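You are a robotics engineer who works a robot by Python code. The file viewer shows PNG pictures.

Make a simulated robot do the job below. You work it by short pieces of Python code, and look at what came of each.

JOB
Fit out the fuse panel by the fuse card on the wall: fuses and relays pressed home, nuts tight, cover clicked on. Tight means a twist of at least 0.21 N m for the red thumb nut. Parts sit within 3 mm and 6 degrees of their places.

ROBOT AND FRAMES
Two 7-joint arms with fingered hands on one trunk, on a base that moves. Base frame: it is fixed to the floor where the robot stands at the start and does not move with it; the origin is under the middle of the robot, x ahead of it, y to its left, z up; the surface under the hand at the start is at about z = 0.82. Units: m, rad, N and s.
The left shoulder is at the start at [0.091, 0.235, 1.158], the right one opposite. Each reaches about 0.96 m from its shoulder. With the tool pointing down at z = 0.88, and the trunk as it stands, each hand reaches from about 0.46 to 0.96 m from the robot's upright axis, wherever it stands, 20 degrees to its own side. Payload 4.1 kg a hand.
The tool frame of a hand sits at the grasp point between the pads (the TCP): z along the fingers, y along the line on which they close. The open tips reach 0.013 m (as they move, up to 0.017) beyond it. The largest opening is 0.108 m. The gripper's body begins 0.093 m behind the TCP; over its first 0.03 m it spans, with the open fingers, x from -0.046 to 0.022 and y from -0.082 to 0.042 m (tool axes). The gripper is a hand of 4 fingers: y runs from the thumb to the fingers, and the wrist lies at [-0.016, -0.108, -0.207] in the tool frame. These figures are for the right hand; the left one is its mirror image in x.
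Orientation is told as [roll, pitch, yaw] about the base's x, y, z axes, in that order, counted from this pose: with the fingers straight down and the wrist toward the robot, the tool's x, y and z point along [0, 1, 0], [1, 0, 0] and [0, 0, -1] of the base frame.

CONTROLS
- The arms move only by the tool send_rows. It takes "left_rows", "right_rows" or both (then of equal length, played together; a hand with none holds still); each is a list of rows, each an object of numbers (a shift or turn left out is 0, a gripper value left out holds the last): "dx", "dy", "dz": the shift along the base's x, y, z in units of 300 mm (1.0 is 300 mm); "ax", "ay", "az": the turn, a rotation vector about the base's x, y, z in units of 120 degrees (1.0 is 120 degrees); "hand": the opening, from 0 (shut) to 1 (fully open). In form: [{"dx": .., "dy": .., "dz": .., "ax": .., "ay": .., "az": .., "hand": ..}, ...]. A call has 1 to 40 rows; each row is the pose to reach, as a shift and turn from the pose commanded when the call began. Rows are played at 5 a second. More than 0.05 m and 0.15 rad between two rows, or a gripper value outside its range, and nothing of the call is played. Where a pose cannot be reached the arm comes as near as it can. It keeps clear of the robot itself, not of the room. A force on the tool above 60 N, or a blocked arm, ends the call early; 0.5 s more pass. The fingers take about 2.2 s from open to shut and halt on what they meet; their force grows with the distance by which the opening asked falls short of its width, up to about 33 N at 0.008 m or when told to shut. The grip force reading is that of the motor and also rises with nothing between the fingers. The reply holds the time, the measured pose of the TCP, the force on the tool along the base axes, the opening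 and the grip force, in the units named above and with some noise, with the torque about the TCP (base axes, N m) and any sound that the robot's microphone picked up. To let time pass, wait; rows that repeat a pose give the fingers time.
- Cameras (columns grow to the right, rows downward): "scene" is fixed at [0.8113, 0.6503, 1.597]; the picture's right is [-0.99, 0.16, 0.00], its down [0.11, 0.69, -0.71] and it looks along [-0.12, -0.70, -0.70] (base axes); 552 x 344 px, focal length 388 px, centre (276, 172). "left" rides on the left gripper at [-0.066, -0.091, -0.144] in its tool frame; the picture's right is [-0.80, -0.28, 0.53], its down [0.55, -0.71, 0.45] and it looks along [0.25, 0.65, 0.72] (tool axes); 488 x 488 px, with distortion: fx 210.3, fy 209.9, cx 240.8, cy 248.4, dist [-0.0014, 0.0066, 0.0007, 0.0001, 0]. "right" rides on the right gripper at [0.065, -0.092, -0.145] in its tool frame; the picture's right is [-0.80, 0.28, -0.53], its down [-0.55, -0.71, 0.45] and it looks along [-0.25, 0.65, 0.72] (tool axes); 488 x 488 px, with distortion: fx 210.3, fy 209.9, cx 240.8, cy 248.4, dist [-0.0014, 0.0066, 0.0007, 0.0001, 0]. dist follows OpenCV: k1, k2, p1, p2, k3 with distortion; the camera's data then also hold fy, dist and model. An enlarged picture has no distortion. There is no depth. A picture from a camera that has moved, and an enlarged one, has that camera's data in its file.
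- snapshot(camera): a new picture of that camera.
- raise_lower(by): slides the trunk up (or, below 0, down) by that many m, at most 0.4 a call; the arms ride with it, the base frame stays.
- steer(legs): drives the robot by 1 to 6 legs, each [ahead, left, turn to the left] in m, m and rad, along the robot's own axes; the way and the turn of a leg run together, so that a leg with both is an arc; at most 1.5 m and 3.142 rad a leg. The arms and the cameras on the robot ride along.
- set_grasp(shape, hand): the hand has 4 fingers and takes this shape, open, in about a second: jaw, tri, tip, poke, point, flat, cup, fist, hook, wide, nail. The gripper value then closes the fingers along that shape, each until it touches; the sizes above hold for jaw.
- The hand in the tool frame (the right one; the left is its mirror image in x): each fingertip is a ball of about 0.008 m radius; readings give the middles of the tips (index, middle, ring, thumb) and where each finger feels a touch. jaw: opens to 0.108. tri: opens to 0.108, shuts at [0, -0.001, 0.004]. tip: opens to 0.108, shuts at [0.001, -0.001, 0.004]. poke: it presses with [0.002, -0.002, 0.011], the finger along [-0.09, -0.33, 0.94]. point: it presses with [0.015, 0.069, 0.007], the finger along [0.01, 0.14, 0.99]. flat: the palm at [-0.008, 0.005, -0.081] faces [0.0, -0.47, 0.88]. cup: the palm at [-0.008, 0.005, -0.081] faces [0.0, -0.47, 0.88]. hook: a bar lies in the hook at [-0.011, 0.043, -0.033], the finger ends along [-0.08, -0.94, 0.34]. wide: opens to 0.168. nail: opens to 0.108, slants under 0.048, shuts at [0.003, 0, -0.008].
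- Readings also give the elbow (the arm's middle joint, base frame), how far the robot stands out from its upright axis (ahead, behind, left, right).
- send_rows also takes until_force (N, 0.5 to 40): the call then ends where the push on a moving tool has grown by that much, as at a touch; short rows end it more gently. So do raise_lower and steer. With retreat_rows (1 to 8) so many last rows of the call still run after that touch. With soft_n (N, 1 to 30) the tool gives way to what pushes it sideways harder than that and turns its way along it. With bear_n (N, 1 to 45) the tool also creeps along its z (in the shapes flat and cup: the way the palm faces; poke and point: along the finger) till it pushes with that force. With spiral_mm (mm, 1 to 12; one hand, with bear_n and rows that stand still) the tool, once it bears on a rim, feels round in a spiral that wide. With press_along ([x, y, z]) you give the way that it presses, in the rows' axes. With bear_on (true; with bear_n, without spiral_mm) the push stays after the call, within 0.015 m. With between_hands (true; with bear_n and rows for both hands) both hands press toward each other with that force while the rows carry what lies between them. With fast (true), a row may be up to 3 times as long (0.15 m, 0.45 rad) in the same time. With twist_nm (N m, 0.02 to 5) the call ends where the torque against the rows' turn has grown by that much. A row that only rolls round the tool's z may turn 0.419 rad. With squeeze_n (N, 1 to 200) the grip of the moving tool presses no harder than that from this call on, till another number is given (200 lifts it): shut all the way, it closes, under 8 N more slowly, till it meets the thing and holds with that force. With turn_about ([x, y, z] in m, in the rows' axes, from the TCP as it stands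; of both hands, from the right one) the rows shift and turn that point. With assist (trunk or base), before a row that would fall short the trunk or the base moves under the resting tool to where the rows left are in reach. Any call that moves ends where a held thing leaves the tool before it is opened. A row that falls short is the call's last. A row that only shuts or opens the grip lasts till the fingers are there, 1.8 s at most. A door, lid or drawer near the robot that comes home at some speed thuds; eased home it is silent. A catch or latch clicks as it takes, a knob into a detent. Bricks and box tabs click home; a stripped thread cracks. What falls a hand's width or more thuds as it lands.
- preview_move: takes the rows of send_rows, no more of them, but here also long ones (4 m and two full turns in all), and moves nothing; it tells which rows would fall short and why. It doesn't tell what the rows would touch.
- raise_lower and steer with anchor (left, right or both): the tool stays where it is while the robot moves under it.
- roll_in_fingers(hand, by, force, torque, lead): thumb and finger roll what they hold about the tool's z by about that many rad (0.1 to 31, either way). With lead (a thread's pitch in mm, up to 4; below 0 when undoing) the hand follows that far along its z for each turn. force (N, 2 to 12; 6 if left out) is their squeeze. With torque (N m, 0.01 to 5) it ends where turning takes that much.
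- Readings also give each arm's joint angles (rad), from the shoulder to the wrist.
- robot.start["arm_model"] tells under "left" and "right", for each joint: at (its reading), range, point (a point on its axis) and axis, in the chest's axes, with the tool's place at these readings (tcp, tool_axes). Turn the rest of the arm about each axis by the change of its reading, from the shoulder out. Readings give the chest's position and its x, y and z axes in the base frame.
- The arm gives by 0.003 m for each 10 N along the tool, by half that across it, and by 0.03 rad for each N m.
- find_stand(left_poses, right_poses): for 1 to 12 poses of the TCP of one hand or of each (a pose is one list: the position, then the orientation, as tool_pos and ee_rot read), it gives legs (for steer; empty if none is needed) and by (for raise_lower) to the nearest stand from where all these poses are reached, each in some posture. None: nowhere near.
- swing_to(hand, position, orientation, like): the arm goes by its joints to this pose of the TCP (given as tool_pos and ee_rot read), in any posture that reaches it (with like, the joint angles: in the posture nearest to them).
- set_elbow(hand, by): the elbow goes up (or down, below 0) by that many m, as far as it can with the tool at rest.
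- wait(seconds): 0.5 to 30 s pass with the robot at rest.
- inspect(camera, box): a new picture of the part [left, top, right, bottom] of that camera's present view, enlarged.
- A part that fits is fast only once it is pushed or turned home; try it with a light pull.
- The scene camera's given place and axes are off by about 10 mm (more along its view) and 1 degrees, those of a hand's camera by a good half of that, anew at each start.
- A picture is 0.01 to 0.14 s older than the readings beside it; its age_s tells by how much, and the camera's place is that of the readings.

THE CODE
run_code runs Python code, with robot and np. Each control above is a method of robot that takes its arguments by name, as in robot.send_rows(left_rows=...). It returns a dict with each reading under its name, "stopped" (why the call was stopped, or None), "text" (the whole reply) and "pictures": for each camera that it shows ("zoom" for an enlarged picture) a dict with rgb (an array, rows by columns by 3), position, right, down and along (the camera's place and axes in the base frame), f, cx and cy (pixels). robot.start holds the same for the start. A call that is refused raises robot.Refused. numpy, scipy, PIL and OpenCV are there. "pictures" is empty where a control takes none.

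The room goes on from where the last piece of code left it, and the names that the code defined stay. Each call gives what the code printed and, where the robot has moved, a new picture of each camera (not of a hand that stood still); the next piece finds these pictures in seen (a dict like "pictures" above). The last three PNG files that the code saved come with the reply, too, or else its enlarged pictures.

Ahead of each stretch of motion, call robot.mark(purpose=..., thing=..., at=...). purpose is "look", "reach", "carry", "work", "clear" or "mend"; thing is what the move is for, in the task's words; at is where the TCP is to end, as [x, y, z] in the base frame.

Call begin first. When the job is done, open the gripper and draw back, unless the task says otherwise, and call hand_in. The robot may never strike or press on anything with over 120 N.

Request:
begin()

```text
The code runs in /workdir/runs/start0.
t: 0.0
left_tool_pos: [0.5954, 0.1941, 1.0925]
left_ee_rot: [0.001, 0.003, 0.001]
left_ft_force: [-0.5, 0.4, 0.2]
left_moment: [0.01, 0.02, -0.03]
left_gripper_width: 0.1073
left_grip_force: 0.2
left_shape: jaw
left_fingertips: [[-0.0092, 0.0612, 0.0045], [0.0104, 0.0609, 0.0041], [0.0275, 0.0612, -0.0002], [0.0073, -0.0606, 0.002]]
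left_joint angles: [1.278, 1.136, -0.822, 2.278, 1.171, -1.674, 1.328]
left_elbow: [0.3572, 0.5108, 1.1834]
right_tool_pos: [0.5809, -0.3137, 1.0747]
right_ee_rot: [0.0, 0.001, 0.0]
right_ft_force: [0.4, 0.2, 0.3]
right_moment: [0.05, -0.03, -0.02]
right_gripper_width: 0.1076
right_grip_force: 0.1
right_shape: jaw
right_fingertips: [[0.0089, 0.0617, 0.0044], [-0.0105, 0.0622, 0.0039], [-0.0275, 0.0615, -0.0005], [-0.0075, -0.0605, 0.0012]]
right_joint angles: [0.972, 1.325, -0.421, 1.913, -1.876, 1.56, -2.436]
right_elbow: [0.2769, -0.5701, 1.1529]
trunk travel left (down, up): [-0.65, 0.29]
robot x, y, heading: [-0.0027, 0.0019, 0.007]
stands out: [0.677, 0.289, 0.582, 0.651]
chest position: [0.0044, -0.0008, 1.1432]
chest axes: [[1.0, 0.0, -0.0039], [0.0, 1.0, 0.0005], [0.0039, -0.0005, 1.0]]
at 0 s; pictures: scene, right, left
```

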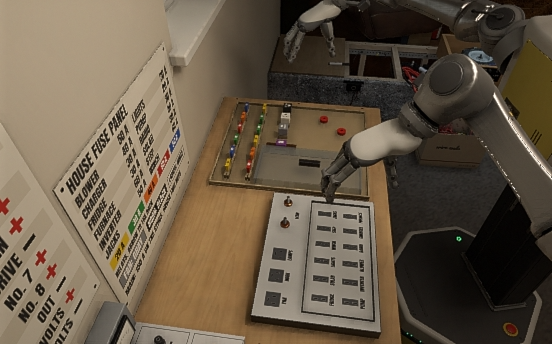

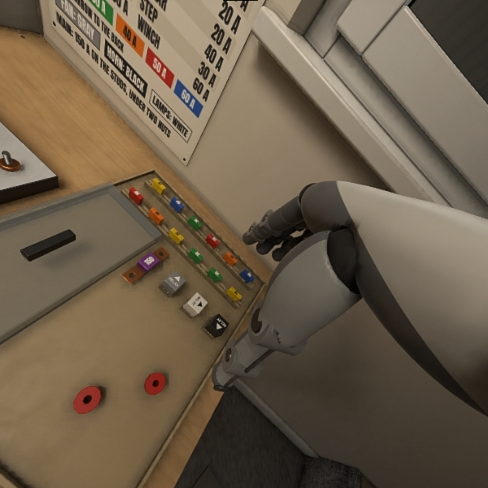

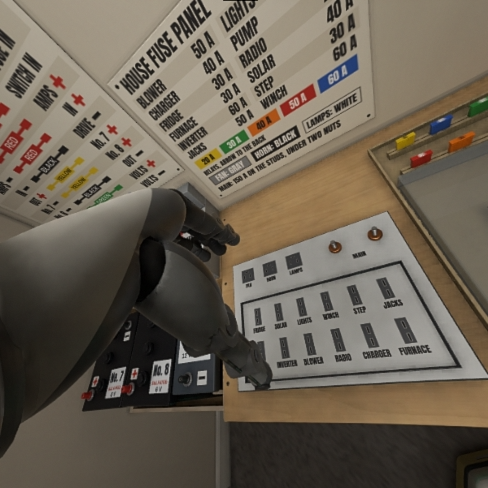

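```python
import numpy as np, cv2, json
from PIL import Image
print(robot.start.keys())
for k,p in robot.start['pictures'].items():
    print(k,{a:b for a,b in p.items() if a!='rgb'})
def save(p,name,scale=1):
    im=Image.fromarray(np.array(p['rgb'],dtype=np.uint8))
    if scale!=1: im=im.resize((int(im.width*scale),int(im.height*scale)),Image.LANCZOS)
    im.save(name)
def zoom(cam,box,name=None,scale=1):
    r=robot.inspect(camera=cam,box=box)
    p=r['pictures']['zoom']
    if name: save(p,name,scale)
    return p
z1=zoom('left',[100,0,380,210],'a.png')
z2=zoom('scene',[50,40,200,310],'b.png')
z3=zoom('right',[30,0,270,170],'c.png')
print({a:b for a,b in z1.items() if a!='rgb'}, z1['rgb'].shape)
print(robot.start['arm_model'])
```

```text
dict_keys(['stopped', 'text', 't', 'left_tool_pos', 'left_ee_rot', 'left_ft_force', 'left_moment', 'left_gripper_width', 'left_grip_force', 'left_shape', 'left_fingertips', 'left_joint angles', 'left_elbow', 'right_tool_pos', 'right_ee_rot', 'right_ft_force', 'right_moment', 'right_gripper_width', 'right_grip_force', 'right_shape', 'right_fingertips', 'right_joint angles', 'right_elbow', 'trunk travel left (down, up)', 'robot x, y, heading', 'stands out', 'chest position', 'chest axes', 'pictures', 'arm_model'])
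scene {'position': array([0.8113, 0.6503, 1.597 ]), 'right': array([-0.9868,  0.1619,  0.    ]), 'down': array([ 0.1137,  0.6932, -0.7117]), 'along': array([-0.1152, -0.7023, -0.7025]), 'f': 388.3, 'cx': 276.0, 'cy': 172.0, 'age_s': 0.066}
right {'position': array([ 0.4895, -0.2491,  1.2196]), 'right': array([ 0.2851, -0.7966,  0.5331]), 'down': array([-0.7048, -0.5511, -0.4466]), 'along': array([ 0.6496, -0.2484, -0.7186]), 'f': 210.3, 'cx': 240.8, 'cy': 248.4, 'fy': 209.9, 'dist': array([-0.0014,  0.0066,  0.0007,  0.0001,  0.    ]), 'model': 'radial', 'age_s': 0.021}
left {'position': array([0.5047, 0.129 , 1.2382]), 'right': array([-0.2826, -0.7984, -0.5318]), 'down': array([-0.7063,  0.5483, -0.4478]), 'along': array([ 0.6492,  0.2491, -0.7187]), 'f': 210.3, 'cx': 240.8, 'cy': 248.4, 'fy': 209.9, 'dist': array([-0.0014,  0.0066,  0.0007,  0.0001,  0.    ]), 'model': 'radial', 'age_s': 0.036}
{'position': array([0.5047, 0.129 , 1.2382]), 'right': array([-0.2826, -0.7984, -0.5318]), 'down': array([-0.7063,  0.5483, -0.4478]), 'along': array([ 0.6492,  0.2491, -0.7187]), 'f': 366.8, 'cx': 245.3, 'cy': 430.4, 'age_s': 0.036} (488, 488, 3)
{'left': {'at': [1.27776, 1.13603, -0.82292, 2.27818, 1.17181, -1.67377, 1.32872], 'range': [[-1.15192, 2.96706], [-0.40143, 2.56563], [-2.56563, 2.56563], [0.03491, 2.51327], [-2.86234, 2.86234], [-2.00713, 2.00713], [-3.00197, 3.00197]], 'point': [[0.0655, 0.1662, 0.0005], [0.0863, 0.2353, 0.0153], [0.16, 0.3232, 0.0195], [0.3546, 0.5092, 0.0396], [0.3981, 0.4129, 0.0713], [0.4769, 0.2118, 0.1606], [0.5103, 0.2118, 0.1169]], 'axis': [[0.0012, -0.9555, -0.295], [0.2853, -0.2825, 0.9159], [-0.6417, -0.7661, -0.0364], [0.2751, -0.1856, -0.9433], [-0.1271, 0.9656, -0.227], [-0.7713, -0.2401, -0.5894], [-0.6072, 0.0003, 0.7945]], 'slides':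 [False, False, False, False, False, False, False], 'tcp': [0.5865, 0.1955, -0.0456], 'tool_axes': [[-0.0001, 1.0, -0.0005], [1.0, 0.0001, 0.0068], [0.0068, -0.0005, -1.0]]}, 'right': {'at': [0.97162, 1.32488, -0.41993, 1.91236, -1.8764, 1.56067, -2.43665], 'range': [[-1.15192, 2.96706], [-0.40143, 2.56563], [-2.56563, 2.56563], [0.03491, 2.51327], [-2.86234, 2.86234], [-2.00713, 2.00713], [-3.00197, 3.00197]], 'point': [[0.0655, -0.1651, 0.0006], [0.0835, -0.2359, 0.0098], [0.1327, -0.3396, 0.0069], [0.2729, -0.5701, 0.0152], [0.3587, -0.5245, 0.0674], [0.4622, -0.3293, 0.1436], [0.4956, -0.3293, 0.0999]], 'axis': [[-0.0012, -0.9552, 0.296], [-0.5609, -0.2444, -0.791], [0.4288, -0.903, -0.025], [-0.418, -0.2229, 0.8807], [0.611, 0.6485, 0.4541], [-0.5154, 0.7612, -0.3936], [0.607, 0.0001, -0.7947]], 'slides': [False, False, False, False, False, False, False], 'tcp': [0.5718, -0.3131, -0.0626], 'tool_axes': [[-0.0006, 1.0, -0.0003], [1.0, 0.0006, 0.0065], [0.0065, -0.0003, -1.0]]}}
at 0 s; pictures: a.png, b.png, c.png
```

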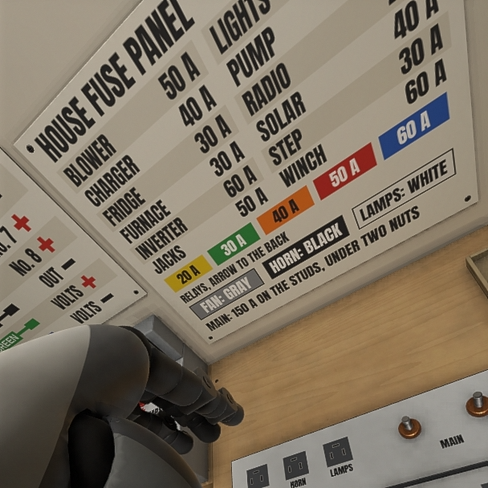

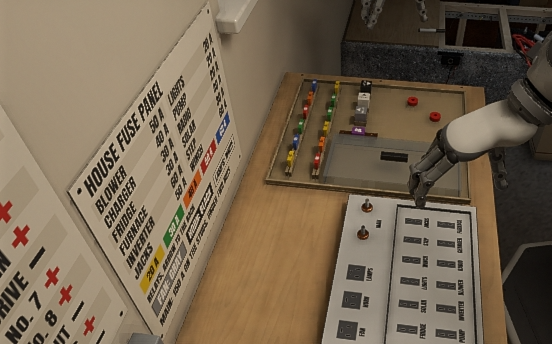

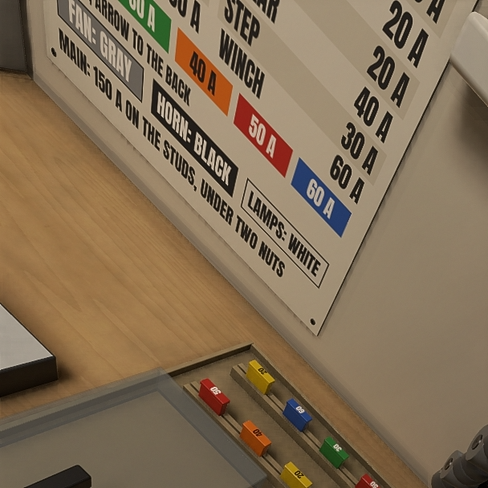

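```python
z1=zoom('scene',[100,40,200,190],'a.png',2)
z2=zoom('left',[225,200,488,400],'b.png',2)
z3=zoom('right',[105,165,275,345],'c.png',2)
```

```text
at 0 s; pictures: a.png, b.png, c.png
```

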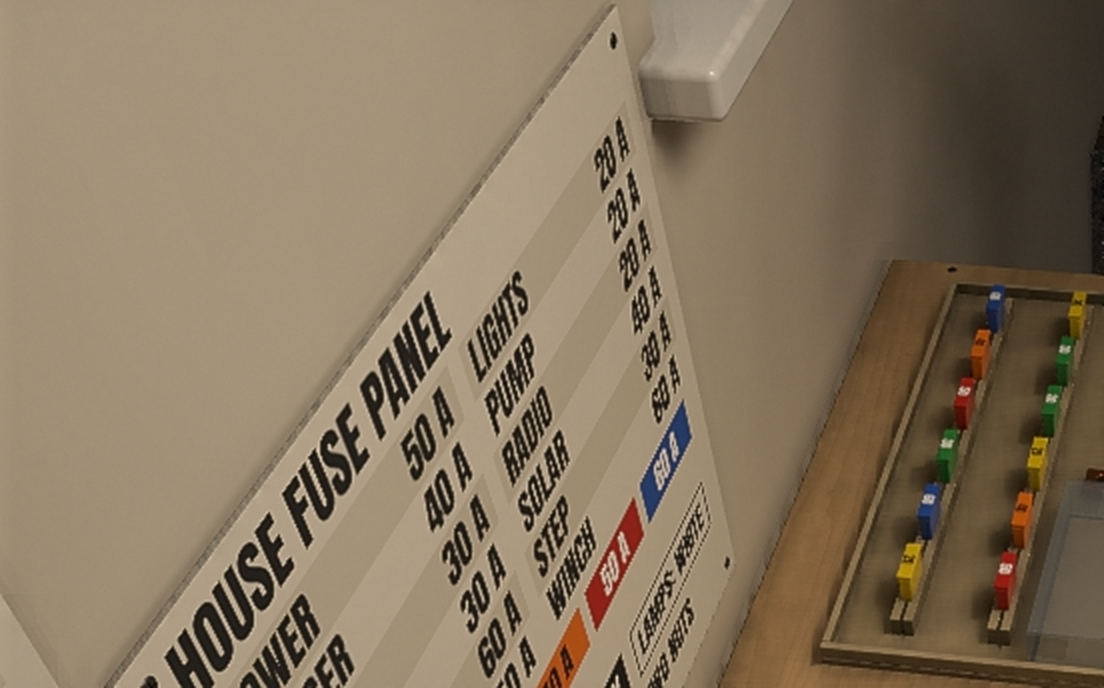

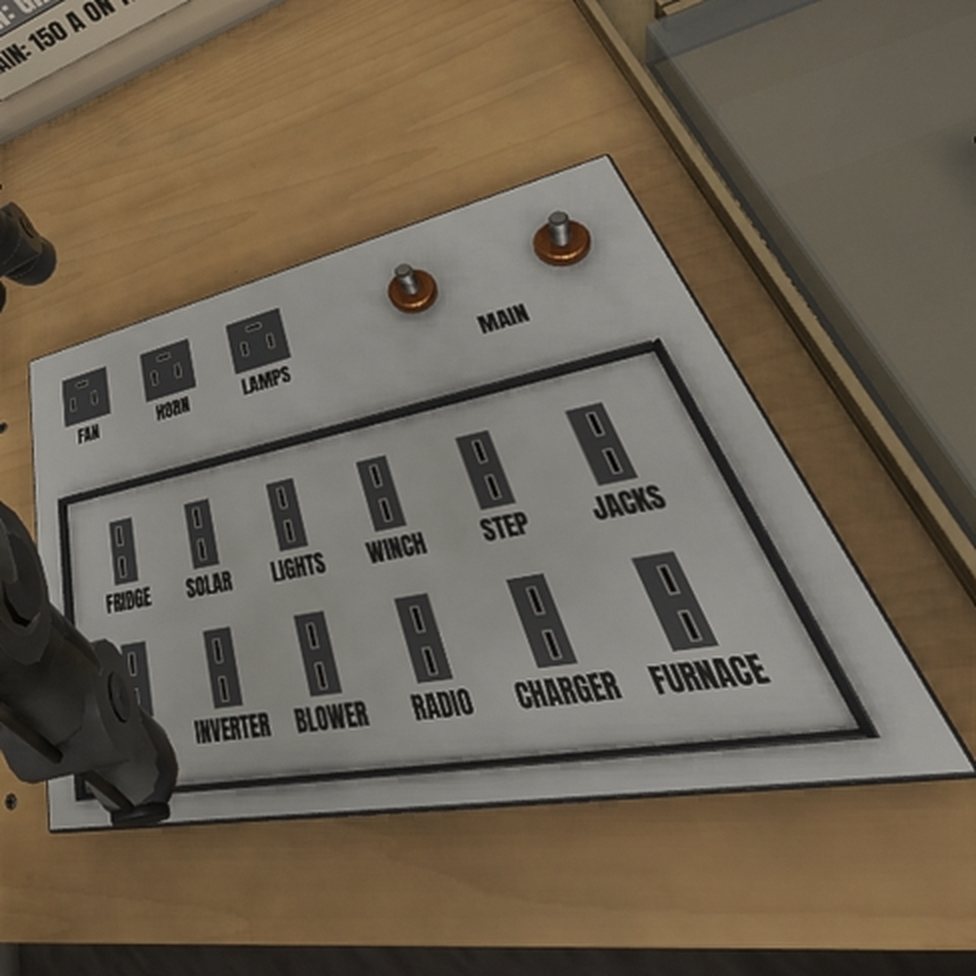

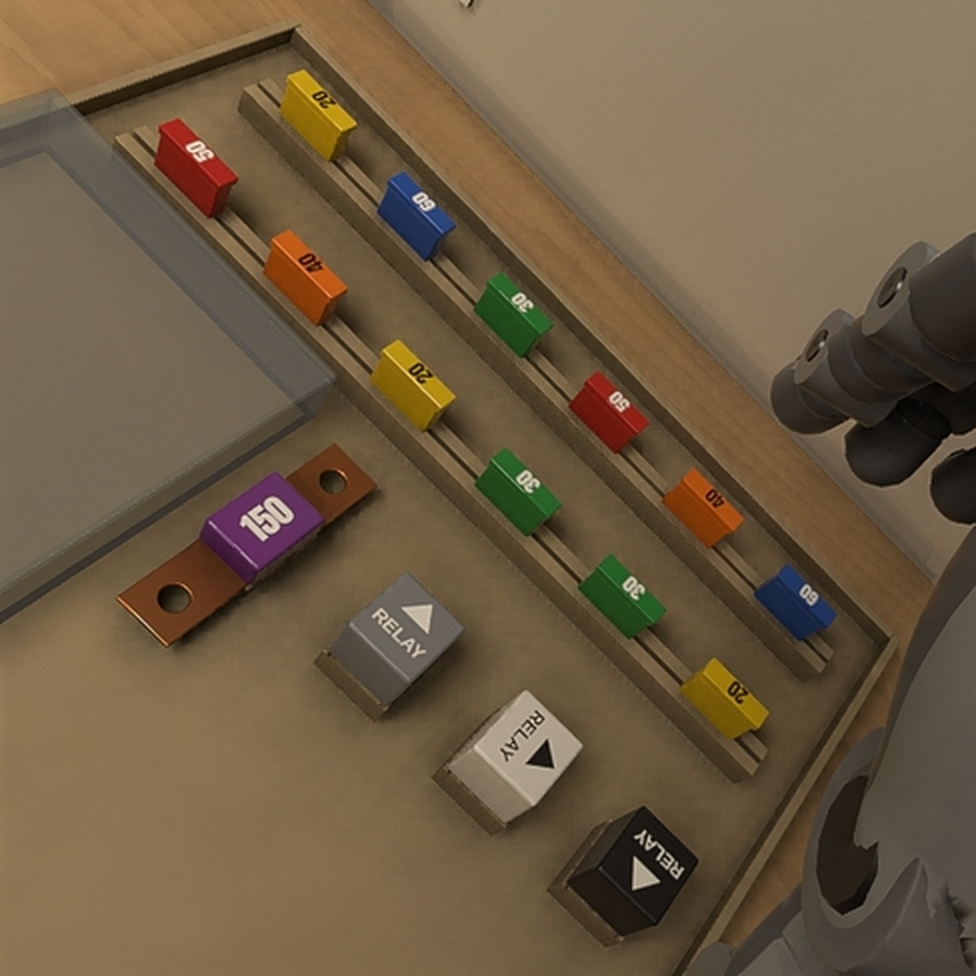

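```python
z1=zoom('scene',[200,90,380,200],'a.png',2)
z2=zoom('scene',[240,185,390,340],'b.png',2)
z3=zoom('right',[0,160,270,488],'c.png',2)
```

```text
at 0 s; pictures: a.png, b.png, c.png
```

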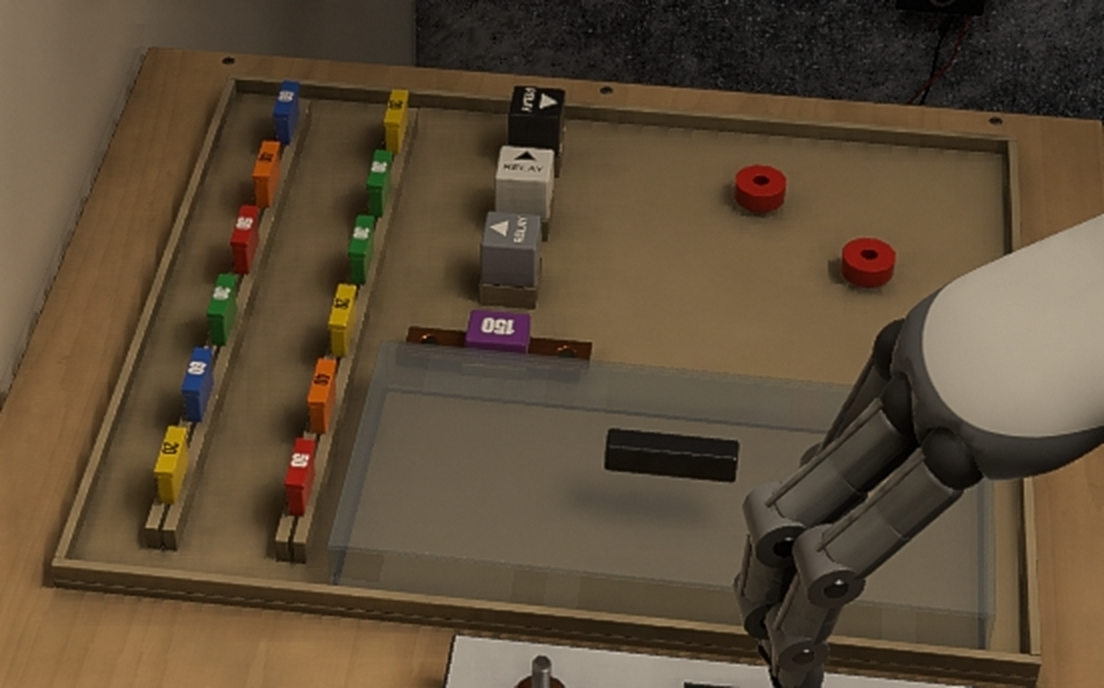

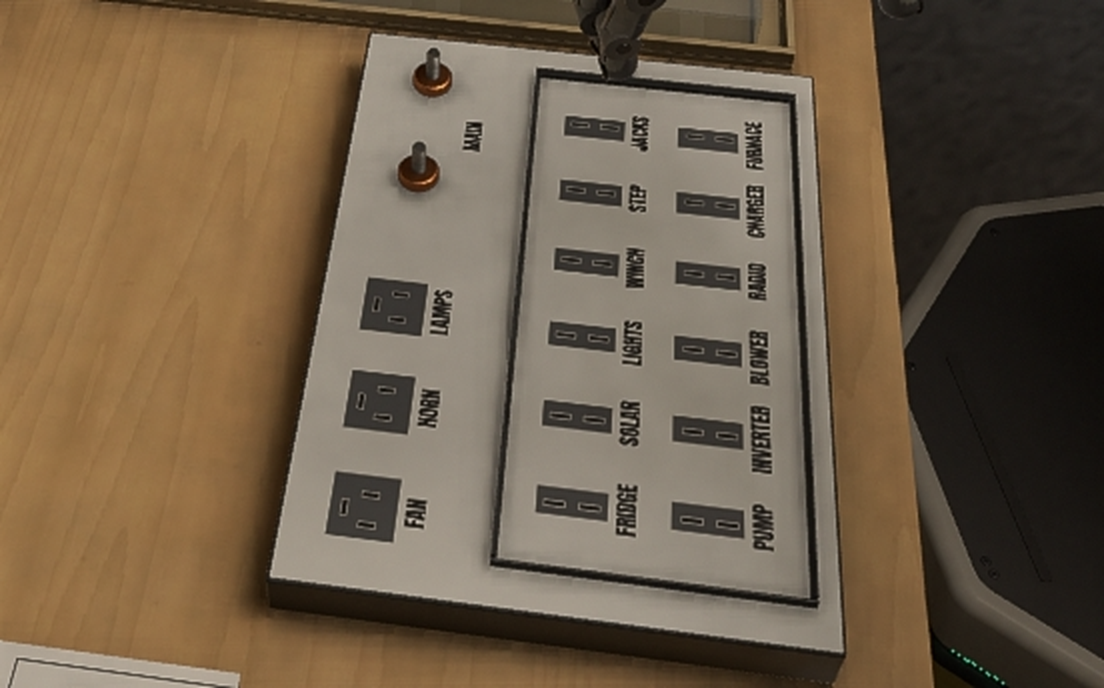

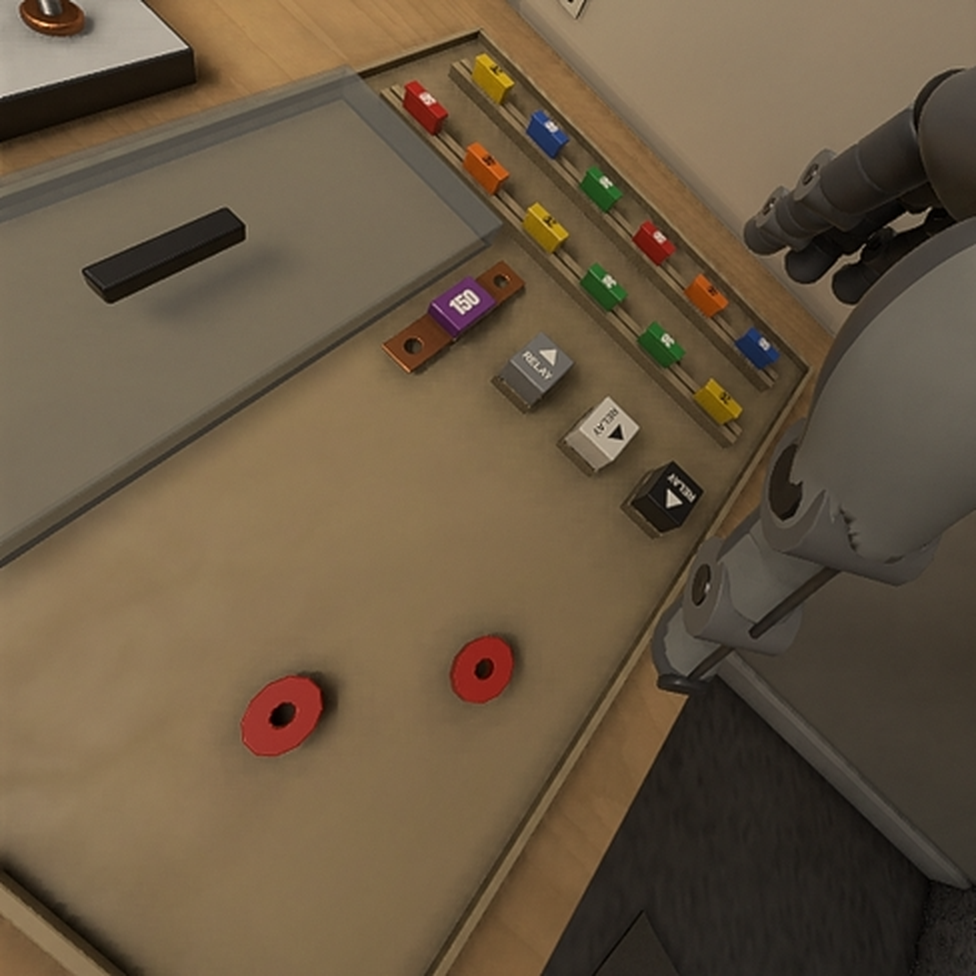

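```python
from scipy.spatial.transform import Rotation as Rot
from scipy.optimize import least_squares
np.set_printoptions(precision=4,suppress=True,linewidth=150)
def camR(p):
    R=np.array([p['right'],p['down'],p['along']],float).T
    u,s,vt=np.linalg.svd(R); return u@vt
def Kof(p): return np.array([[p['f'],0,p['cx']],[0,p.get('fy',p['f']),p['cy']],[0,0,1.]])
def ray(p,uv):
    uv=np.array(uv,float).reshape(-1,1,2)
    n=cv2.undistortPoints(uv,Kof(p),np.array(p.get('dist',np.zeros(5)),float)).reshape(-1,2)
    d=np.c_[n,np.ones(len(n))]@camR(p).T
    return d/np.linalg.norm(d,axis=1,keepdims=True)
def onz(p,uv,z):
    d=ray(p,uv);o=np.array(p['position'])
    return o+d*((z-o[2])/d[:,2])[:,None]
def proj(p,X):
    X=np.array(X,float).reshape(-1,3)
    c=(X-np.array(p['position']))@camR(p)
    uv,_=cv2.projectPoints(c,np.zeros(3),np.zeros(3),Kof(p),np.array(p.get('dist',np.zeros(5)),float))
    return uv.reshape(-1,2)
def tri(obs):
    A=np.zeros((3,3));b=np.zeros(3)
    for p,uv in obs:
        d=ray(p,uv)[0];M=np.eye(3)-np.outer(d,d);A+=M;b+=M@np.array(p['position'])
    X=np.linalg.solve(A,b)
    return X,[np.linalg.norm(np.cross(X-np.array(p['position']),ray(p,uv)[0])) for p,uv in obs]
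def h(uv): return (np.array(uv,float)+0.5)/2-0.5
S_tray,S_panel,R_tray=z1,z2,z3
L_panel=zoom('left',[225,200,488,400])
R_parts=zoom('right',[105,165,275,345])
for n,a in dict(
 fan=[(S_panel,h([363,508])),(L_panel,h([86,397]))],
 furnace=[(S_panel,h([708,140])),(L_panel,h([675,601]))],
 jacks=[(S_panel,h([594,128])),(L_panel,h([601,444]))],
 fridge=[(S_panel,h([572,503])),(L_panel,h([123,551]))],
 stud1=[(S_panel,h([433,52])),(L_panel,h([559,217]))],
 stud2=[(S_panel,h([419,146])),(L_panel,h([403,270]))],
 cornerBR=[(S_panel,h([371,34])),(L_panel,h([608,155])),(R_tray,h([191,48]))],
 nut1=[(S_tray,h([761,180])),(R_tray,h([484,668]))],
 nut2=[(S_tray,h([869,254])),(R_tray,h([283,714]))],
 gray=[(S_tray,h([512,228])),(R_parts,h([406,626]))],
 black=[(S_tray,h([538,101])),(R_parts,h([653,863]))],
 f50=[(S_tray,h([301,461])),(R_parts,h([198,151]))],
 f60=[(S_tray,h([287,97])),(R_parts,h([809,592]))],
 main=[(S_tray,h([498,325])),(R_parts,h([264,518]))],
 traycorner=[(S_tray,h([53,562])),(R_parts,h([296,27]))],
 ).items(): print(n,*tri(a))
```

```text
fan [0.761  0.2712 0.8603] [np.float64(0.005186853343293259), np.float64(0.005186853343293486)]
furnace [0.5434 0.087  0.8587] [np.float64(0.0077752560329305736), np.float64(0.007775256032930606)]
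jacks [0.6027 0.0711 0.8625] [np.float64(0.007124978219657659), np.float64(0.007124978219657756)]
fridge [0.6665 0.2839 0.8584] [np.float64(0.005487552064140174), np.float64(0.0054875520641402475)]
stud1 [0.6837 0.0285 0.8937] [np.float64(0.0064661998048233665), np.float64(0.006466199804823221)]
stud2 [0.7028 0.0905 0.8913] [np.float64(0.006199519345562624), np.float64(0.0061995193455624716)]
cornerBR [ 0.7147 -0.0212  0.8582] [np.float64(0.009350909817314618), np.float64(0.006813650959588546), np.float64(0.0044096191894050524)]
nut1 [ 0.5049 -0.3297  0.8423] [np.float64(0.011617113918056582), np.float64(0.011617113918056646)]
nut2 [ 0.4641 -0.2625  0.8374] [np.float64(0.010265431437977259), np.float64(0.010265431437977313)]
gray [ 0.645  -0.2742  0.8729] [np.float64(0.009401404229483943), np.float64(0.009401404229483825)]
black [ 0.6143 -0.3774  0.8765] [np.float64(0.011812239616926372), np.float64(0.011812239616926368)]
f50 [ 0.7644 -0.1276  0.868 ] [np.float64(0.006839665913993519), np.float64(0.006839665913993313)]
f60 [ 0.7408 -0.3997  0.878 ] [np.float64(0.009328911147948786), np.float64(0.009328911147948699)]
main [ 0.6608 -0.2197  0.8568] [np.float64(0.008473844180563603), np.float64(0.008473844180563654)]
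traycorner [ 0.8762 -0.1077  0.8404] [np.float64(0.004225260778415068), np.float64(0.004225260778415343)]
at 0 s; pictures: 011_zoom.png, 012_zoom.png
```

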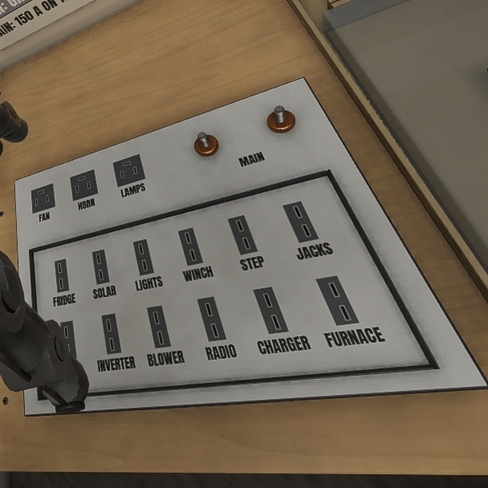

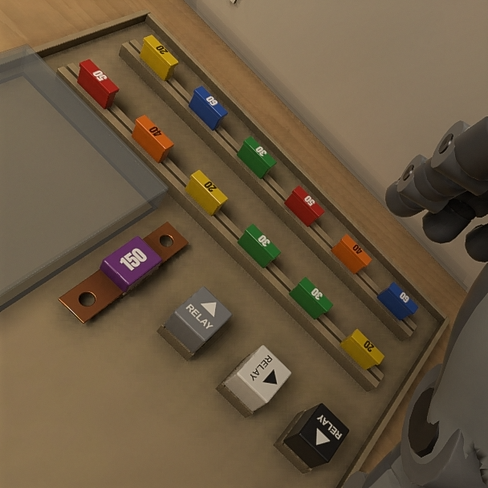

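```python
za=zoom('left',[345,280,430,365],'a.png',2)
zb=zoom('left',[315,210,400,295],'b.png',2)
zc=zoom('right',[115,235,200,320],'c.png',2)
for i in range(4):
    r=robot.snapshot(camera='right')
    print({k:r[k] for k in r if k in('right_tool_pos','right_ee_rot','t','robot x, y, heading','chest position')}, r['pictures']['right']['position'],r['pictures']['right']['along'])
print(r['text'])
```

```text
{} [ 0.4895 -0.2491  1.2196] [ 0.6496 -0.2484 -0.7186]
{} [ 0.4895 -0.2491  1.2196] [ 0.6496 -0.2484 -0.7186]
{} [ 0.4895 -0.2491  1.2196] [ 0.6496 -0.2484 -0.7186]
{} [ 0.4895 -0.2491  1.2196] [ 0.6496 -0.2484 -0.7186]
taken
at 0 s; pictures: a.png, b.png, c.png
```

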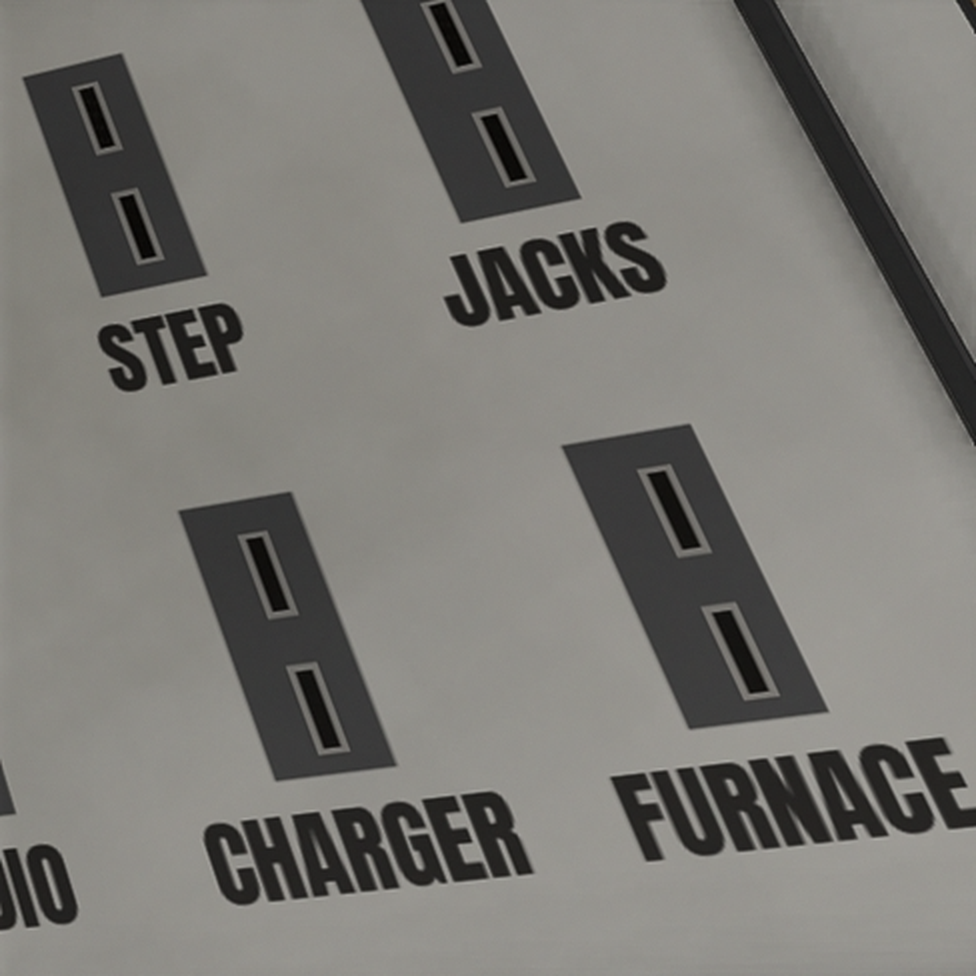

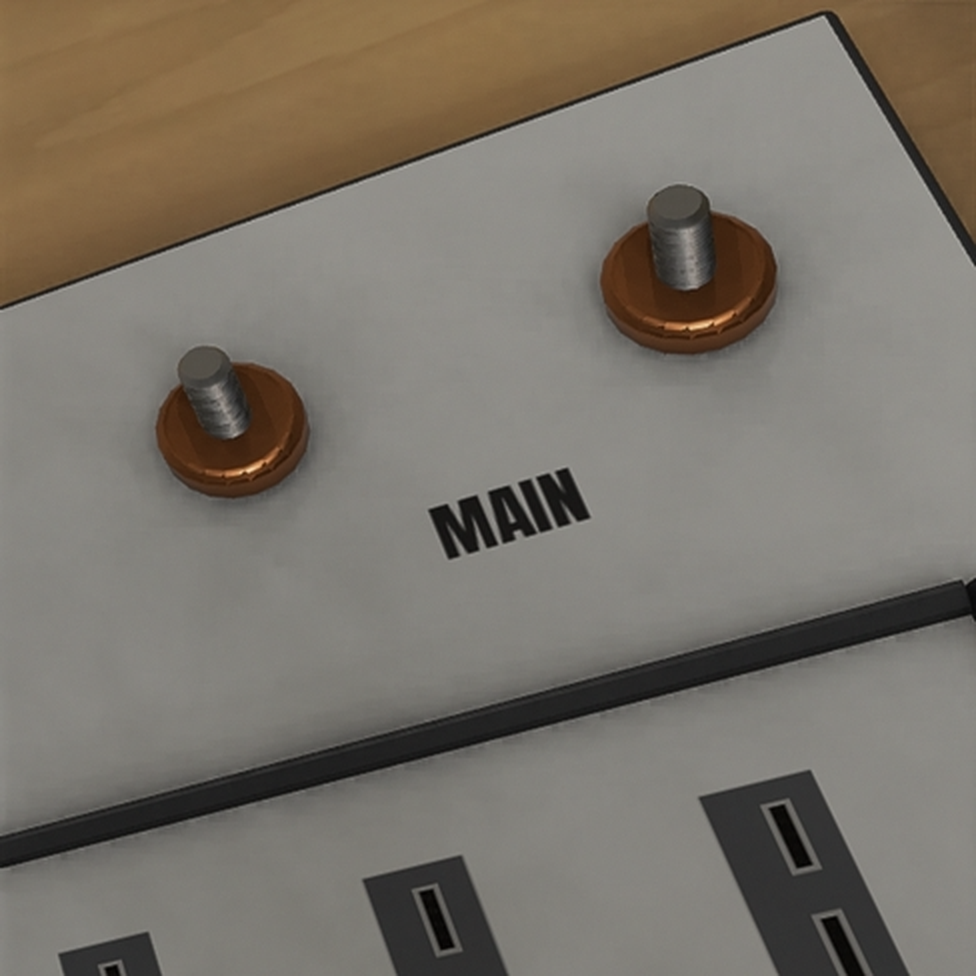

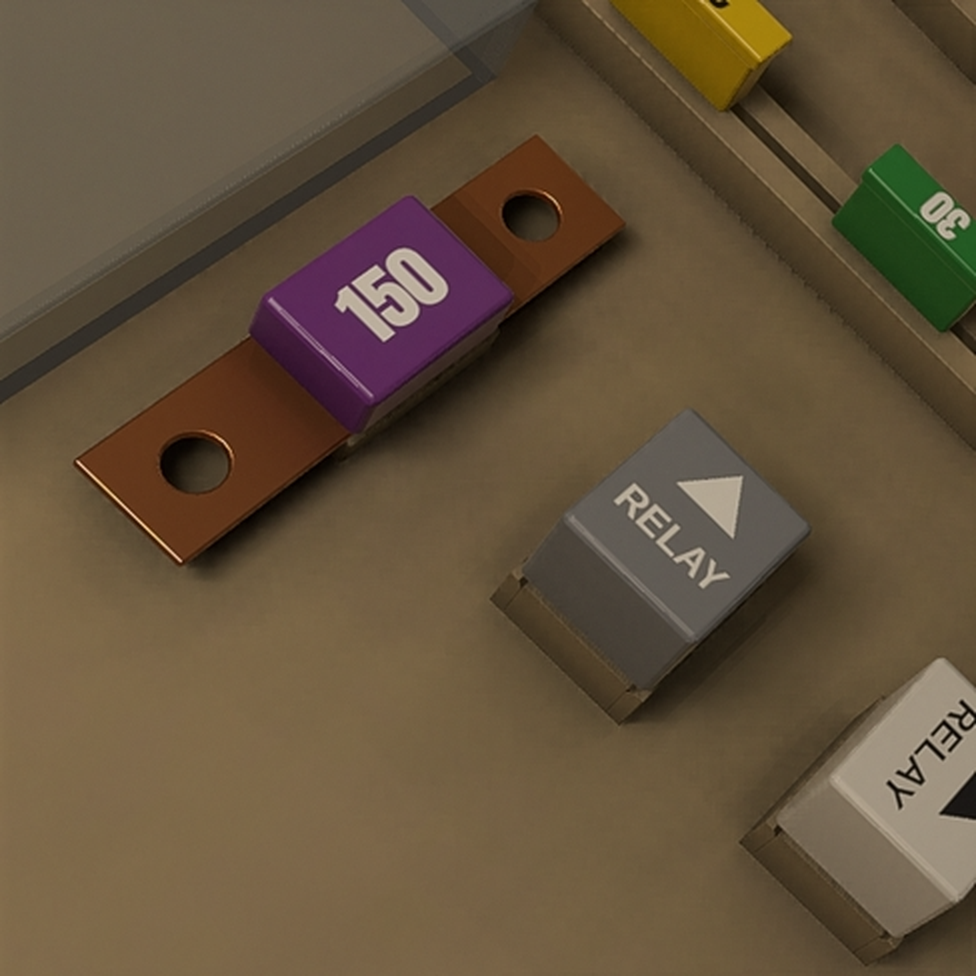

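```python
from scipy.ndimage import map_coordinates, gaussian_filter, gaussian_filter1d
def gray(p): return np.array(p['rgb'],float).mean(2)
def refine_quad(img,Q,rng=4,sign=1,trim=0.15):
    # img: 2D; Q 4x2 ; sign=+1: outside brighter
    Q=np.array(Q,float);c=Q.mean(0)
    for it in range(2):
        lines=[]
        for i in range(4):
            a,b=Q[i],Q[(i+1)%4];L=np.linalg.norm(b-a);t=(b-a)/L;n=np.array([t[1],-t[0]])
            if n@(a-c)<0:n=-n
            ss=np.linspace(trim,1-trim,max(6,int(L*0.7)));ds=np.arange(-rng,rng+.01,0.25)
            P=a+ss[:,None,None]*(b-a)+ds[None,:,None]*n
            v=map_coordinates(img,[P[...,1],P[...,0]],order=1,mode='nearest')
            g=sign*gaussian_filter1d(v,3,axis=1,order=1,mode='nearest')
            k=np.clip(g.argmax(1),1,len(ds)-2);ii=np.arange(len(ss))
            den=g[ii,k-1]-2*g[ii,k]+g[ii,k+1];off=np.clip(0.5*(g[ii,k-1]-g[ii,k+1])/np.where(np.abs(den)<1e-9,-1e-9,den),-1,1)
            d=ds[k]+off*0.25
            w=np.ones(len(ss),bool)
            for _ in range(3):
                co=np.polyfit(ss[w],d[w],1);e=d-np.polyval(co,ss);w=np.abs(e)<max(0.3,2*np.std(e[w]))
            a2=a+n*co[1];b2=b+n*(co[0]+co[1])
            lines.append(np.cross([*a2,1],[*b2,1]))
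        Q=np.array([(lambda x:x[:2]/x[2])(np.cross(lines[i-1],lines[i])) for i in range(4)])
        rng=max(2,rng/2)
    return Q
def find_quads(p,amin=150,thr=None):
    g=gray(p);gs=gaussian_filter(g,0.7)
    t=thr or 95
    m=(gs<t).astype(np.uint8)
    cs,_=cv2.findContours(m,cv2.RETR_LIST,cv2.CHAIN_APPROX_NONE)
    out=[]
    for c in cs:
        A=cv2.contourArea(c)
        if A<amin or A>g.size/8: continue
        ap=cv2.approxPolyDP(c,0.04*cv2.arcLength(c,True),True)
        if len(ap)!=4: continue
        q=ap[:,0].astype(float)
        if q.min()<4 or q[:,0].max()>g.shape[1]-5 or q[:,1].max()>g.shape[0]-5: continue
        if abs(cv2.contourArea(ap)/A-1)>0.12: continue
        out.append(refine_quad(g,q,3))
    return out
Lz=[zoom('left',b) for b in ([232,240,322,330],[240,280,330,370],[300,270,390,360],[340,270,430,360])]
Sz=[zoom('scene',b) for b in ([300,205,385,260],[300,240,385,295],[300,270,385,325],[255,240,330,315])]
th0=np.radians(-16.7)
def R2(t): return np.array([[np.cos(t),-np.sin(t)],[np.sin(t),np.cos(t)]])
for zs in (Lz,Sz):
  for p in zs:
    for q in find_quads(p,400):
        X=onz(p,q,0.85)
        T=(X[:,:2]@R2(th0))
        print(np.round(T.mean(0)*1000,1),np.round(np.ptp(T,axis=0)*1000,1),np.round([np.linalg.norm(X[i]-X[i-1])*1000 for i in range(4)],1))
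    print()
```

```text
[564.7 466. ] [34.1 14.8] [33.9 14.1 33.9 14.1]
[565.3 420.1] [34.1 14.8] [33.9 14.1 33.9 14.1]
[566.  374.3] [34.1 14.7] [33.9 14.1 33.9 14. ]
[662.2 483.1] [32.5 32.9] [32.1 32.3 32.1 32.3]
[662.9 427. ] [32.5 32.7] [32.1 32.1 32.1 32.1]
[663.6 371.1] [32.5 32.6] [32.1 32.1 32.1 32. ]

[501.8 418.9] [34.  14.8] [33.8 14.1 33.8 14.1]
[502.4 373.2] [34.  14.6] [33.8 14.  33.8 14. ]
[564.6 466. ] [34.1 14.8] [33.9 14.1 33.9 14.1]
[565.3 420.2] [34.1 14.8] [33.9 14.1 33.9 14.1]
[565.9 374.3] [34.1 14.7] [33.9 14.1 33.9 14. ]

[502.4 373.2] [34.  14.7] [33.8 14.  33.8 14. ]
[503.1 327.5] [34.  14.7] [33.8 14.1 33.8 14.1]
[503.8 281.8] [34.  14.5] [14.  33.8 14.  33.8]
[566.6 328.6] [34.1 14.7] [33.9 14.1 33.9 14.1]
[567.2 282.8] [34.1 14.6] [33.9 14.  33.9 14. ]

[495.2 234.8] [9.2 2.1] [2.  9.2 2.  9.2]
[503.8 281.8] [34.  14.5] [14.  33.8 14.  33.8]
[504.5 236.3] [33.9 14.7] [14.2 33.7 14.2 33.7]
[542.2 242.1] [9.3 4.8] [3.2 9.3 4.8 9.3]
[567.2 282.8] [34.1 14.6] [33.9 14.  33.9 14. ]
[567.8 237.2] [34.  14.7] [14.2 33.9 14.2 33.9]

[488.  326.4] [33.3 14.1] [33.3 13.9 33.3 13.8]
[550.3 326. ] [33.3 14. ] [33.2 13.8 33.3 13.8]
[487.7 281.3] [33.4 14.1] [33.2 13.8 33.2 13.8]
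[550.  280.9] [33.4 14. ] [33.3 13.8 33.2 13.8]
[487.4 236.4] [33.3 14.1] [33.3 14.  33.3 14. ]
[549.8 235.9] [33.4 14.2] [33.3 14.  33.2 14. ]

[488.5 416.5] [33.4 14.1] [33.3 13.9 33.2 13.8]
[550.9 416. ] [33.4 14.1] [33.3 13.9 33.2 13.8]
[488.3 371.4] [33.3 14. ] [33.2 13.8 33.2 13.9]
[463.1 361. ] [9.2 8.7] [9.  8.5 9.1 8.5]
[550.6 371. ] [33.4 14.1] [33.3 13.8 33.2 13.9]
[488.  326.4] [33.3 14. ] [33.3 13.9 33.3 13.8]
[550.3 326. ] [33.3 14. ] [33.2 13.8 33.3 13.9]

[488.8 461.5] [33.4 14. ] [33.3 13.8 33.3 13.9]
[551.2 461.1] [33.3 14. ] [33.2 13.8 33.3 13.9]
[488.5 416.4] [33.4 14.1] [33.3 13.8 33.2 13.9]
[550.9 416. ] [33.4 14.1] [33.3 13.8 33.2 13.9]

[551.2 461. ] [33.3 14. ] [33.2 13.8 33.3 13.8]
[646.8 475.2] [31.5 31.8] [31.3 31.6 31.3 31.6]
[550.9 416. ] [33.3 14.1] [33.2 13.8 33.3 13.8]
[646.5 420.2] [31.5 31.6] [31.3 31.4 31.3 31.5]
[550.6 370.9] [33.3 14. ] [33.2 13.8 33.3 13.8]
[646.1 365.4] [31.5 31.6] [31.3 31.4 31.3 31.4]
[550.3 325.9] [33.3 14. ] [33.3 13.8 33.2 13.8]
at 0 s; pictures: 025_zoom.png, 026_zoom.png, 027_zoom.png
```

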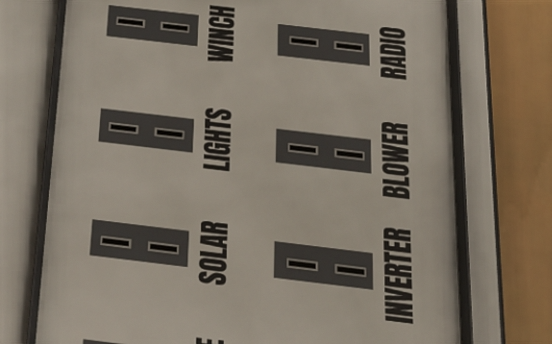

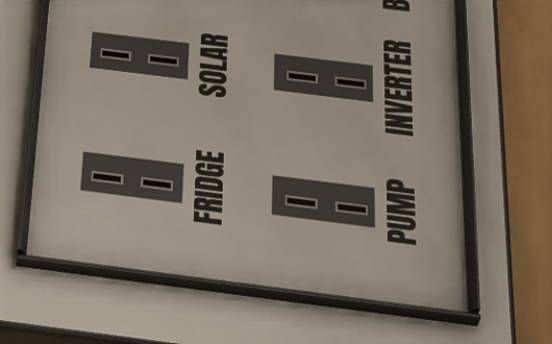

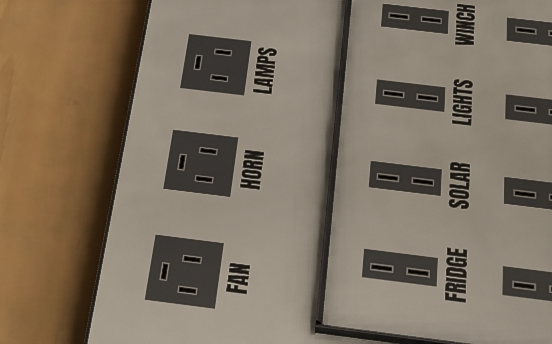

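```python
# panel model frame: u to the back, v to the left, origin at centre of fuse grid
names_back=['JACKS','STEP','WINCH','LIGHTS','SOLAR','FRIDGE']; names_front=['FURNACE','CHARGER','RADIO','BLOWER','INVERTER','PUMP']
def sock_model(g):
    du,pr,ur,vr,a,b,c=g
    S={}
    for i in range(6):
        S[names_back[i]]=(du/2,(i-2.5)*0.045,a,b);S[names_front[i]]=(-du/2,(i-2.5)*0.045,a,b)
    for i,n in enumerate(['LAMPS','HORN','FAN']): S[n]=(ur,vr+(i-1)*pr,c,c)
    return S
g0=np.array([0.062,0.055,0.127,0.072,0.0333/2,0.0139/2,0.0157])
def corners(s): 
    u,v,a,b=s; return np.array([[u+a,v+b,0],[u+a,v-b,0],[u-a,v-b,0],[u-a,v+b,0]])
def Rz(t): return Rot.from_rotvec([0,0,t]).as_matrix()
def match_quads(p,pose,g=g0,tol=0.012,amin=300,thr=None):
    S=sock_model(g);out=[]
    for q in find_quads(p,amin,thr):
        X=(onz(p,q,pose[2])-pose[:3])@Rz(pose[3])
        for n,s in S.items():
            if np.hypot(*(X.mean(0)[:2]-s[:2]))<tol and abs(np.ptp(X[:,0])-2*s[2])<0.003 and abs(np.ptp(X[:,1])-2*s[3])<0.003:
                C=corners(s);Xc=X-X.mean(0)+C.mean(0)
                idx=[np.argmin(np.linalg.norm(Xc-c,axis=1)) for c in C]
                out.append((n,q[idx]))
    return out
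poseL=np.array([*(R2(th0)@[0.5346,0.3510]),0.85,th0+0.014]); poseS=np.array([*(R2(th0)@[0.5193,0.3487]),0.85,th0-0.006])
obsL=[(p,n,q) for p in Lz for n,q in match_quads(p,poseL)]
obsS=[(p,n,q) for p in Sz for n,q in match_quads(p,poseS)]
print(len(obsL),len(obsS))
def pnp_res(obs,x,g):
    S=sock_model(g);R=Rot.from_rotvec(x[3:6]).as_matrix()
    return np.concatenate([(proj(p,corners(S[n])@R.T+x[:3])-q).ravel() for p,n,q in obs])
f=lambda x:np.r_[pnp_res(obsL,x[:6],x[12:]),pnp_res(obsS,x[6:12],x[12:])]
s=least_squares(f,np.r_[poseL[:3],0,0,poseL[3],poseS[:3],0,0,poseS[3],g0],loss='soft_l1',f_scale=0.3,x_scale=0.001)
print(s.x[:6],s.x[6:12],s.x[12:]*1000,np.std(s.fun))
G=s.x[12:];xL=s.x[:6];xS=s.x[6:12]
def ortho(ps,z,u0,u1,v0,v1,res=0.0005,th=th0,org=(0,0)):
    us=np.arange(u1,u0,-res);vs=np.arange(v1,v0,-res)
    U,V=np.meshgrid(us,vs,indexing='ij')
    XY=np.stack([U,V],-1).reshape(-1,2)@R2(th).T+np.array(org)
    X=np.c_[XY,np.full(len(XY),z)]
    out=np.zeros((*U.shape,3),np.uint8)
    for p in ps:
        c=(X-np.array(p['position']))@camR(p)
        x=c[:,0]/c[:,2];y=c[:,1]/c[:,2]
        mx=(p['f']*x+p['cx']).reshape(U.shape).astype(np.float32);my=(p.get('fy',p['f'])*y+p['cy']).reshape(U.shape).astype(np.float32)
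        H,W=p['rgb'].shape[:2];m=(mx>=0)&(mx<=W-1)&(my>=0)&(my<=H-1)
        im=cv2.remap(np.array(p['rgb'],np.uint8),mx,my,cv2.INTER_CUBIC);out[m]=im[m]
    return out
def grid(im,u0,u1,v0,v1,res,step=0.05):
    im=im.copy()
    for u in np.arange(np.ceil(u0/step)*step,u1,step):
        y=int(round((u1-u)/res));cv2.line(im,(0,y),(12,y),(0,255,255),1);cv2.putText(im,'%.0f'%(u*1000),(14,y+4),0,0.4,(0,255,255),1)
        for v in np.arange(np.ceil(v0/step)*step,v1,step):
            x=int(round((v1-v)/res));cv2.drawMarker(im,(x,y),(0,255,255),cv2.MARKER_CROSS,5)
    for v in np.arange(np.ceil(v0/step)*step,v1,step):
        x=int(round((v1-v)/res));cv2.putText(im,'%.0f'%(v*1000),(x-12,12),0,0.4,(0,255,255),1)
    return im
Rall=zoom('right',[0,100,300,400])
b=(0.40,0.95,-0.25,0.25)
Image.fromarray(grid(ortho([Rall,R_tray,R_parts],0.825,*b),*b,0.0005)).save('a.png')
Image.fromarray(grid(ortho([Rall,R_tray,R_parts],0.86,*b),*b,0.0005)).save('b.png')
```

```text
20 23
[ 0.6111  0.1817  0.8558  0.0041 -0.01   -0.2759] [ 0.5975  0.1846  0.8498 -0.0018 -0.0012 -0.2976] [ 62.4013  54.8239 126.7889  72.4114  16.6344   6.9211  15.6892] 0.09867446352877557
at 0 s; pictures: a.png, b.png
```

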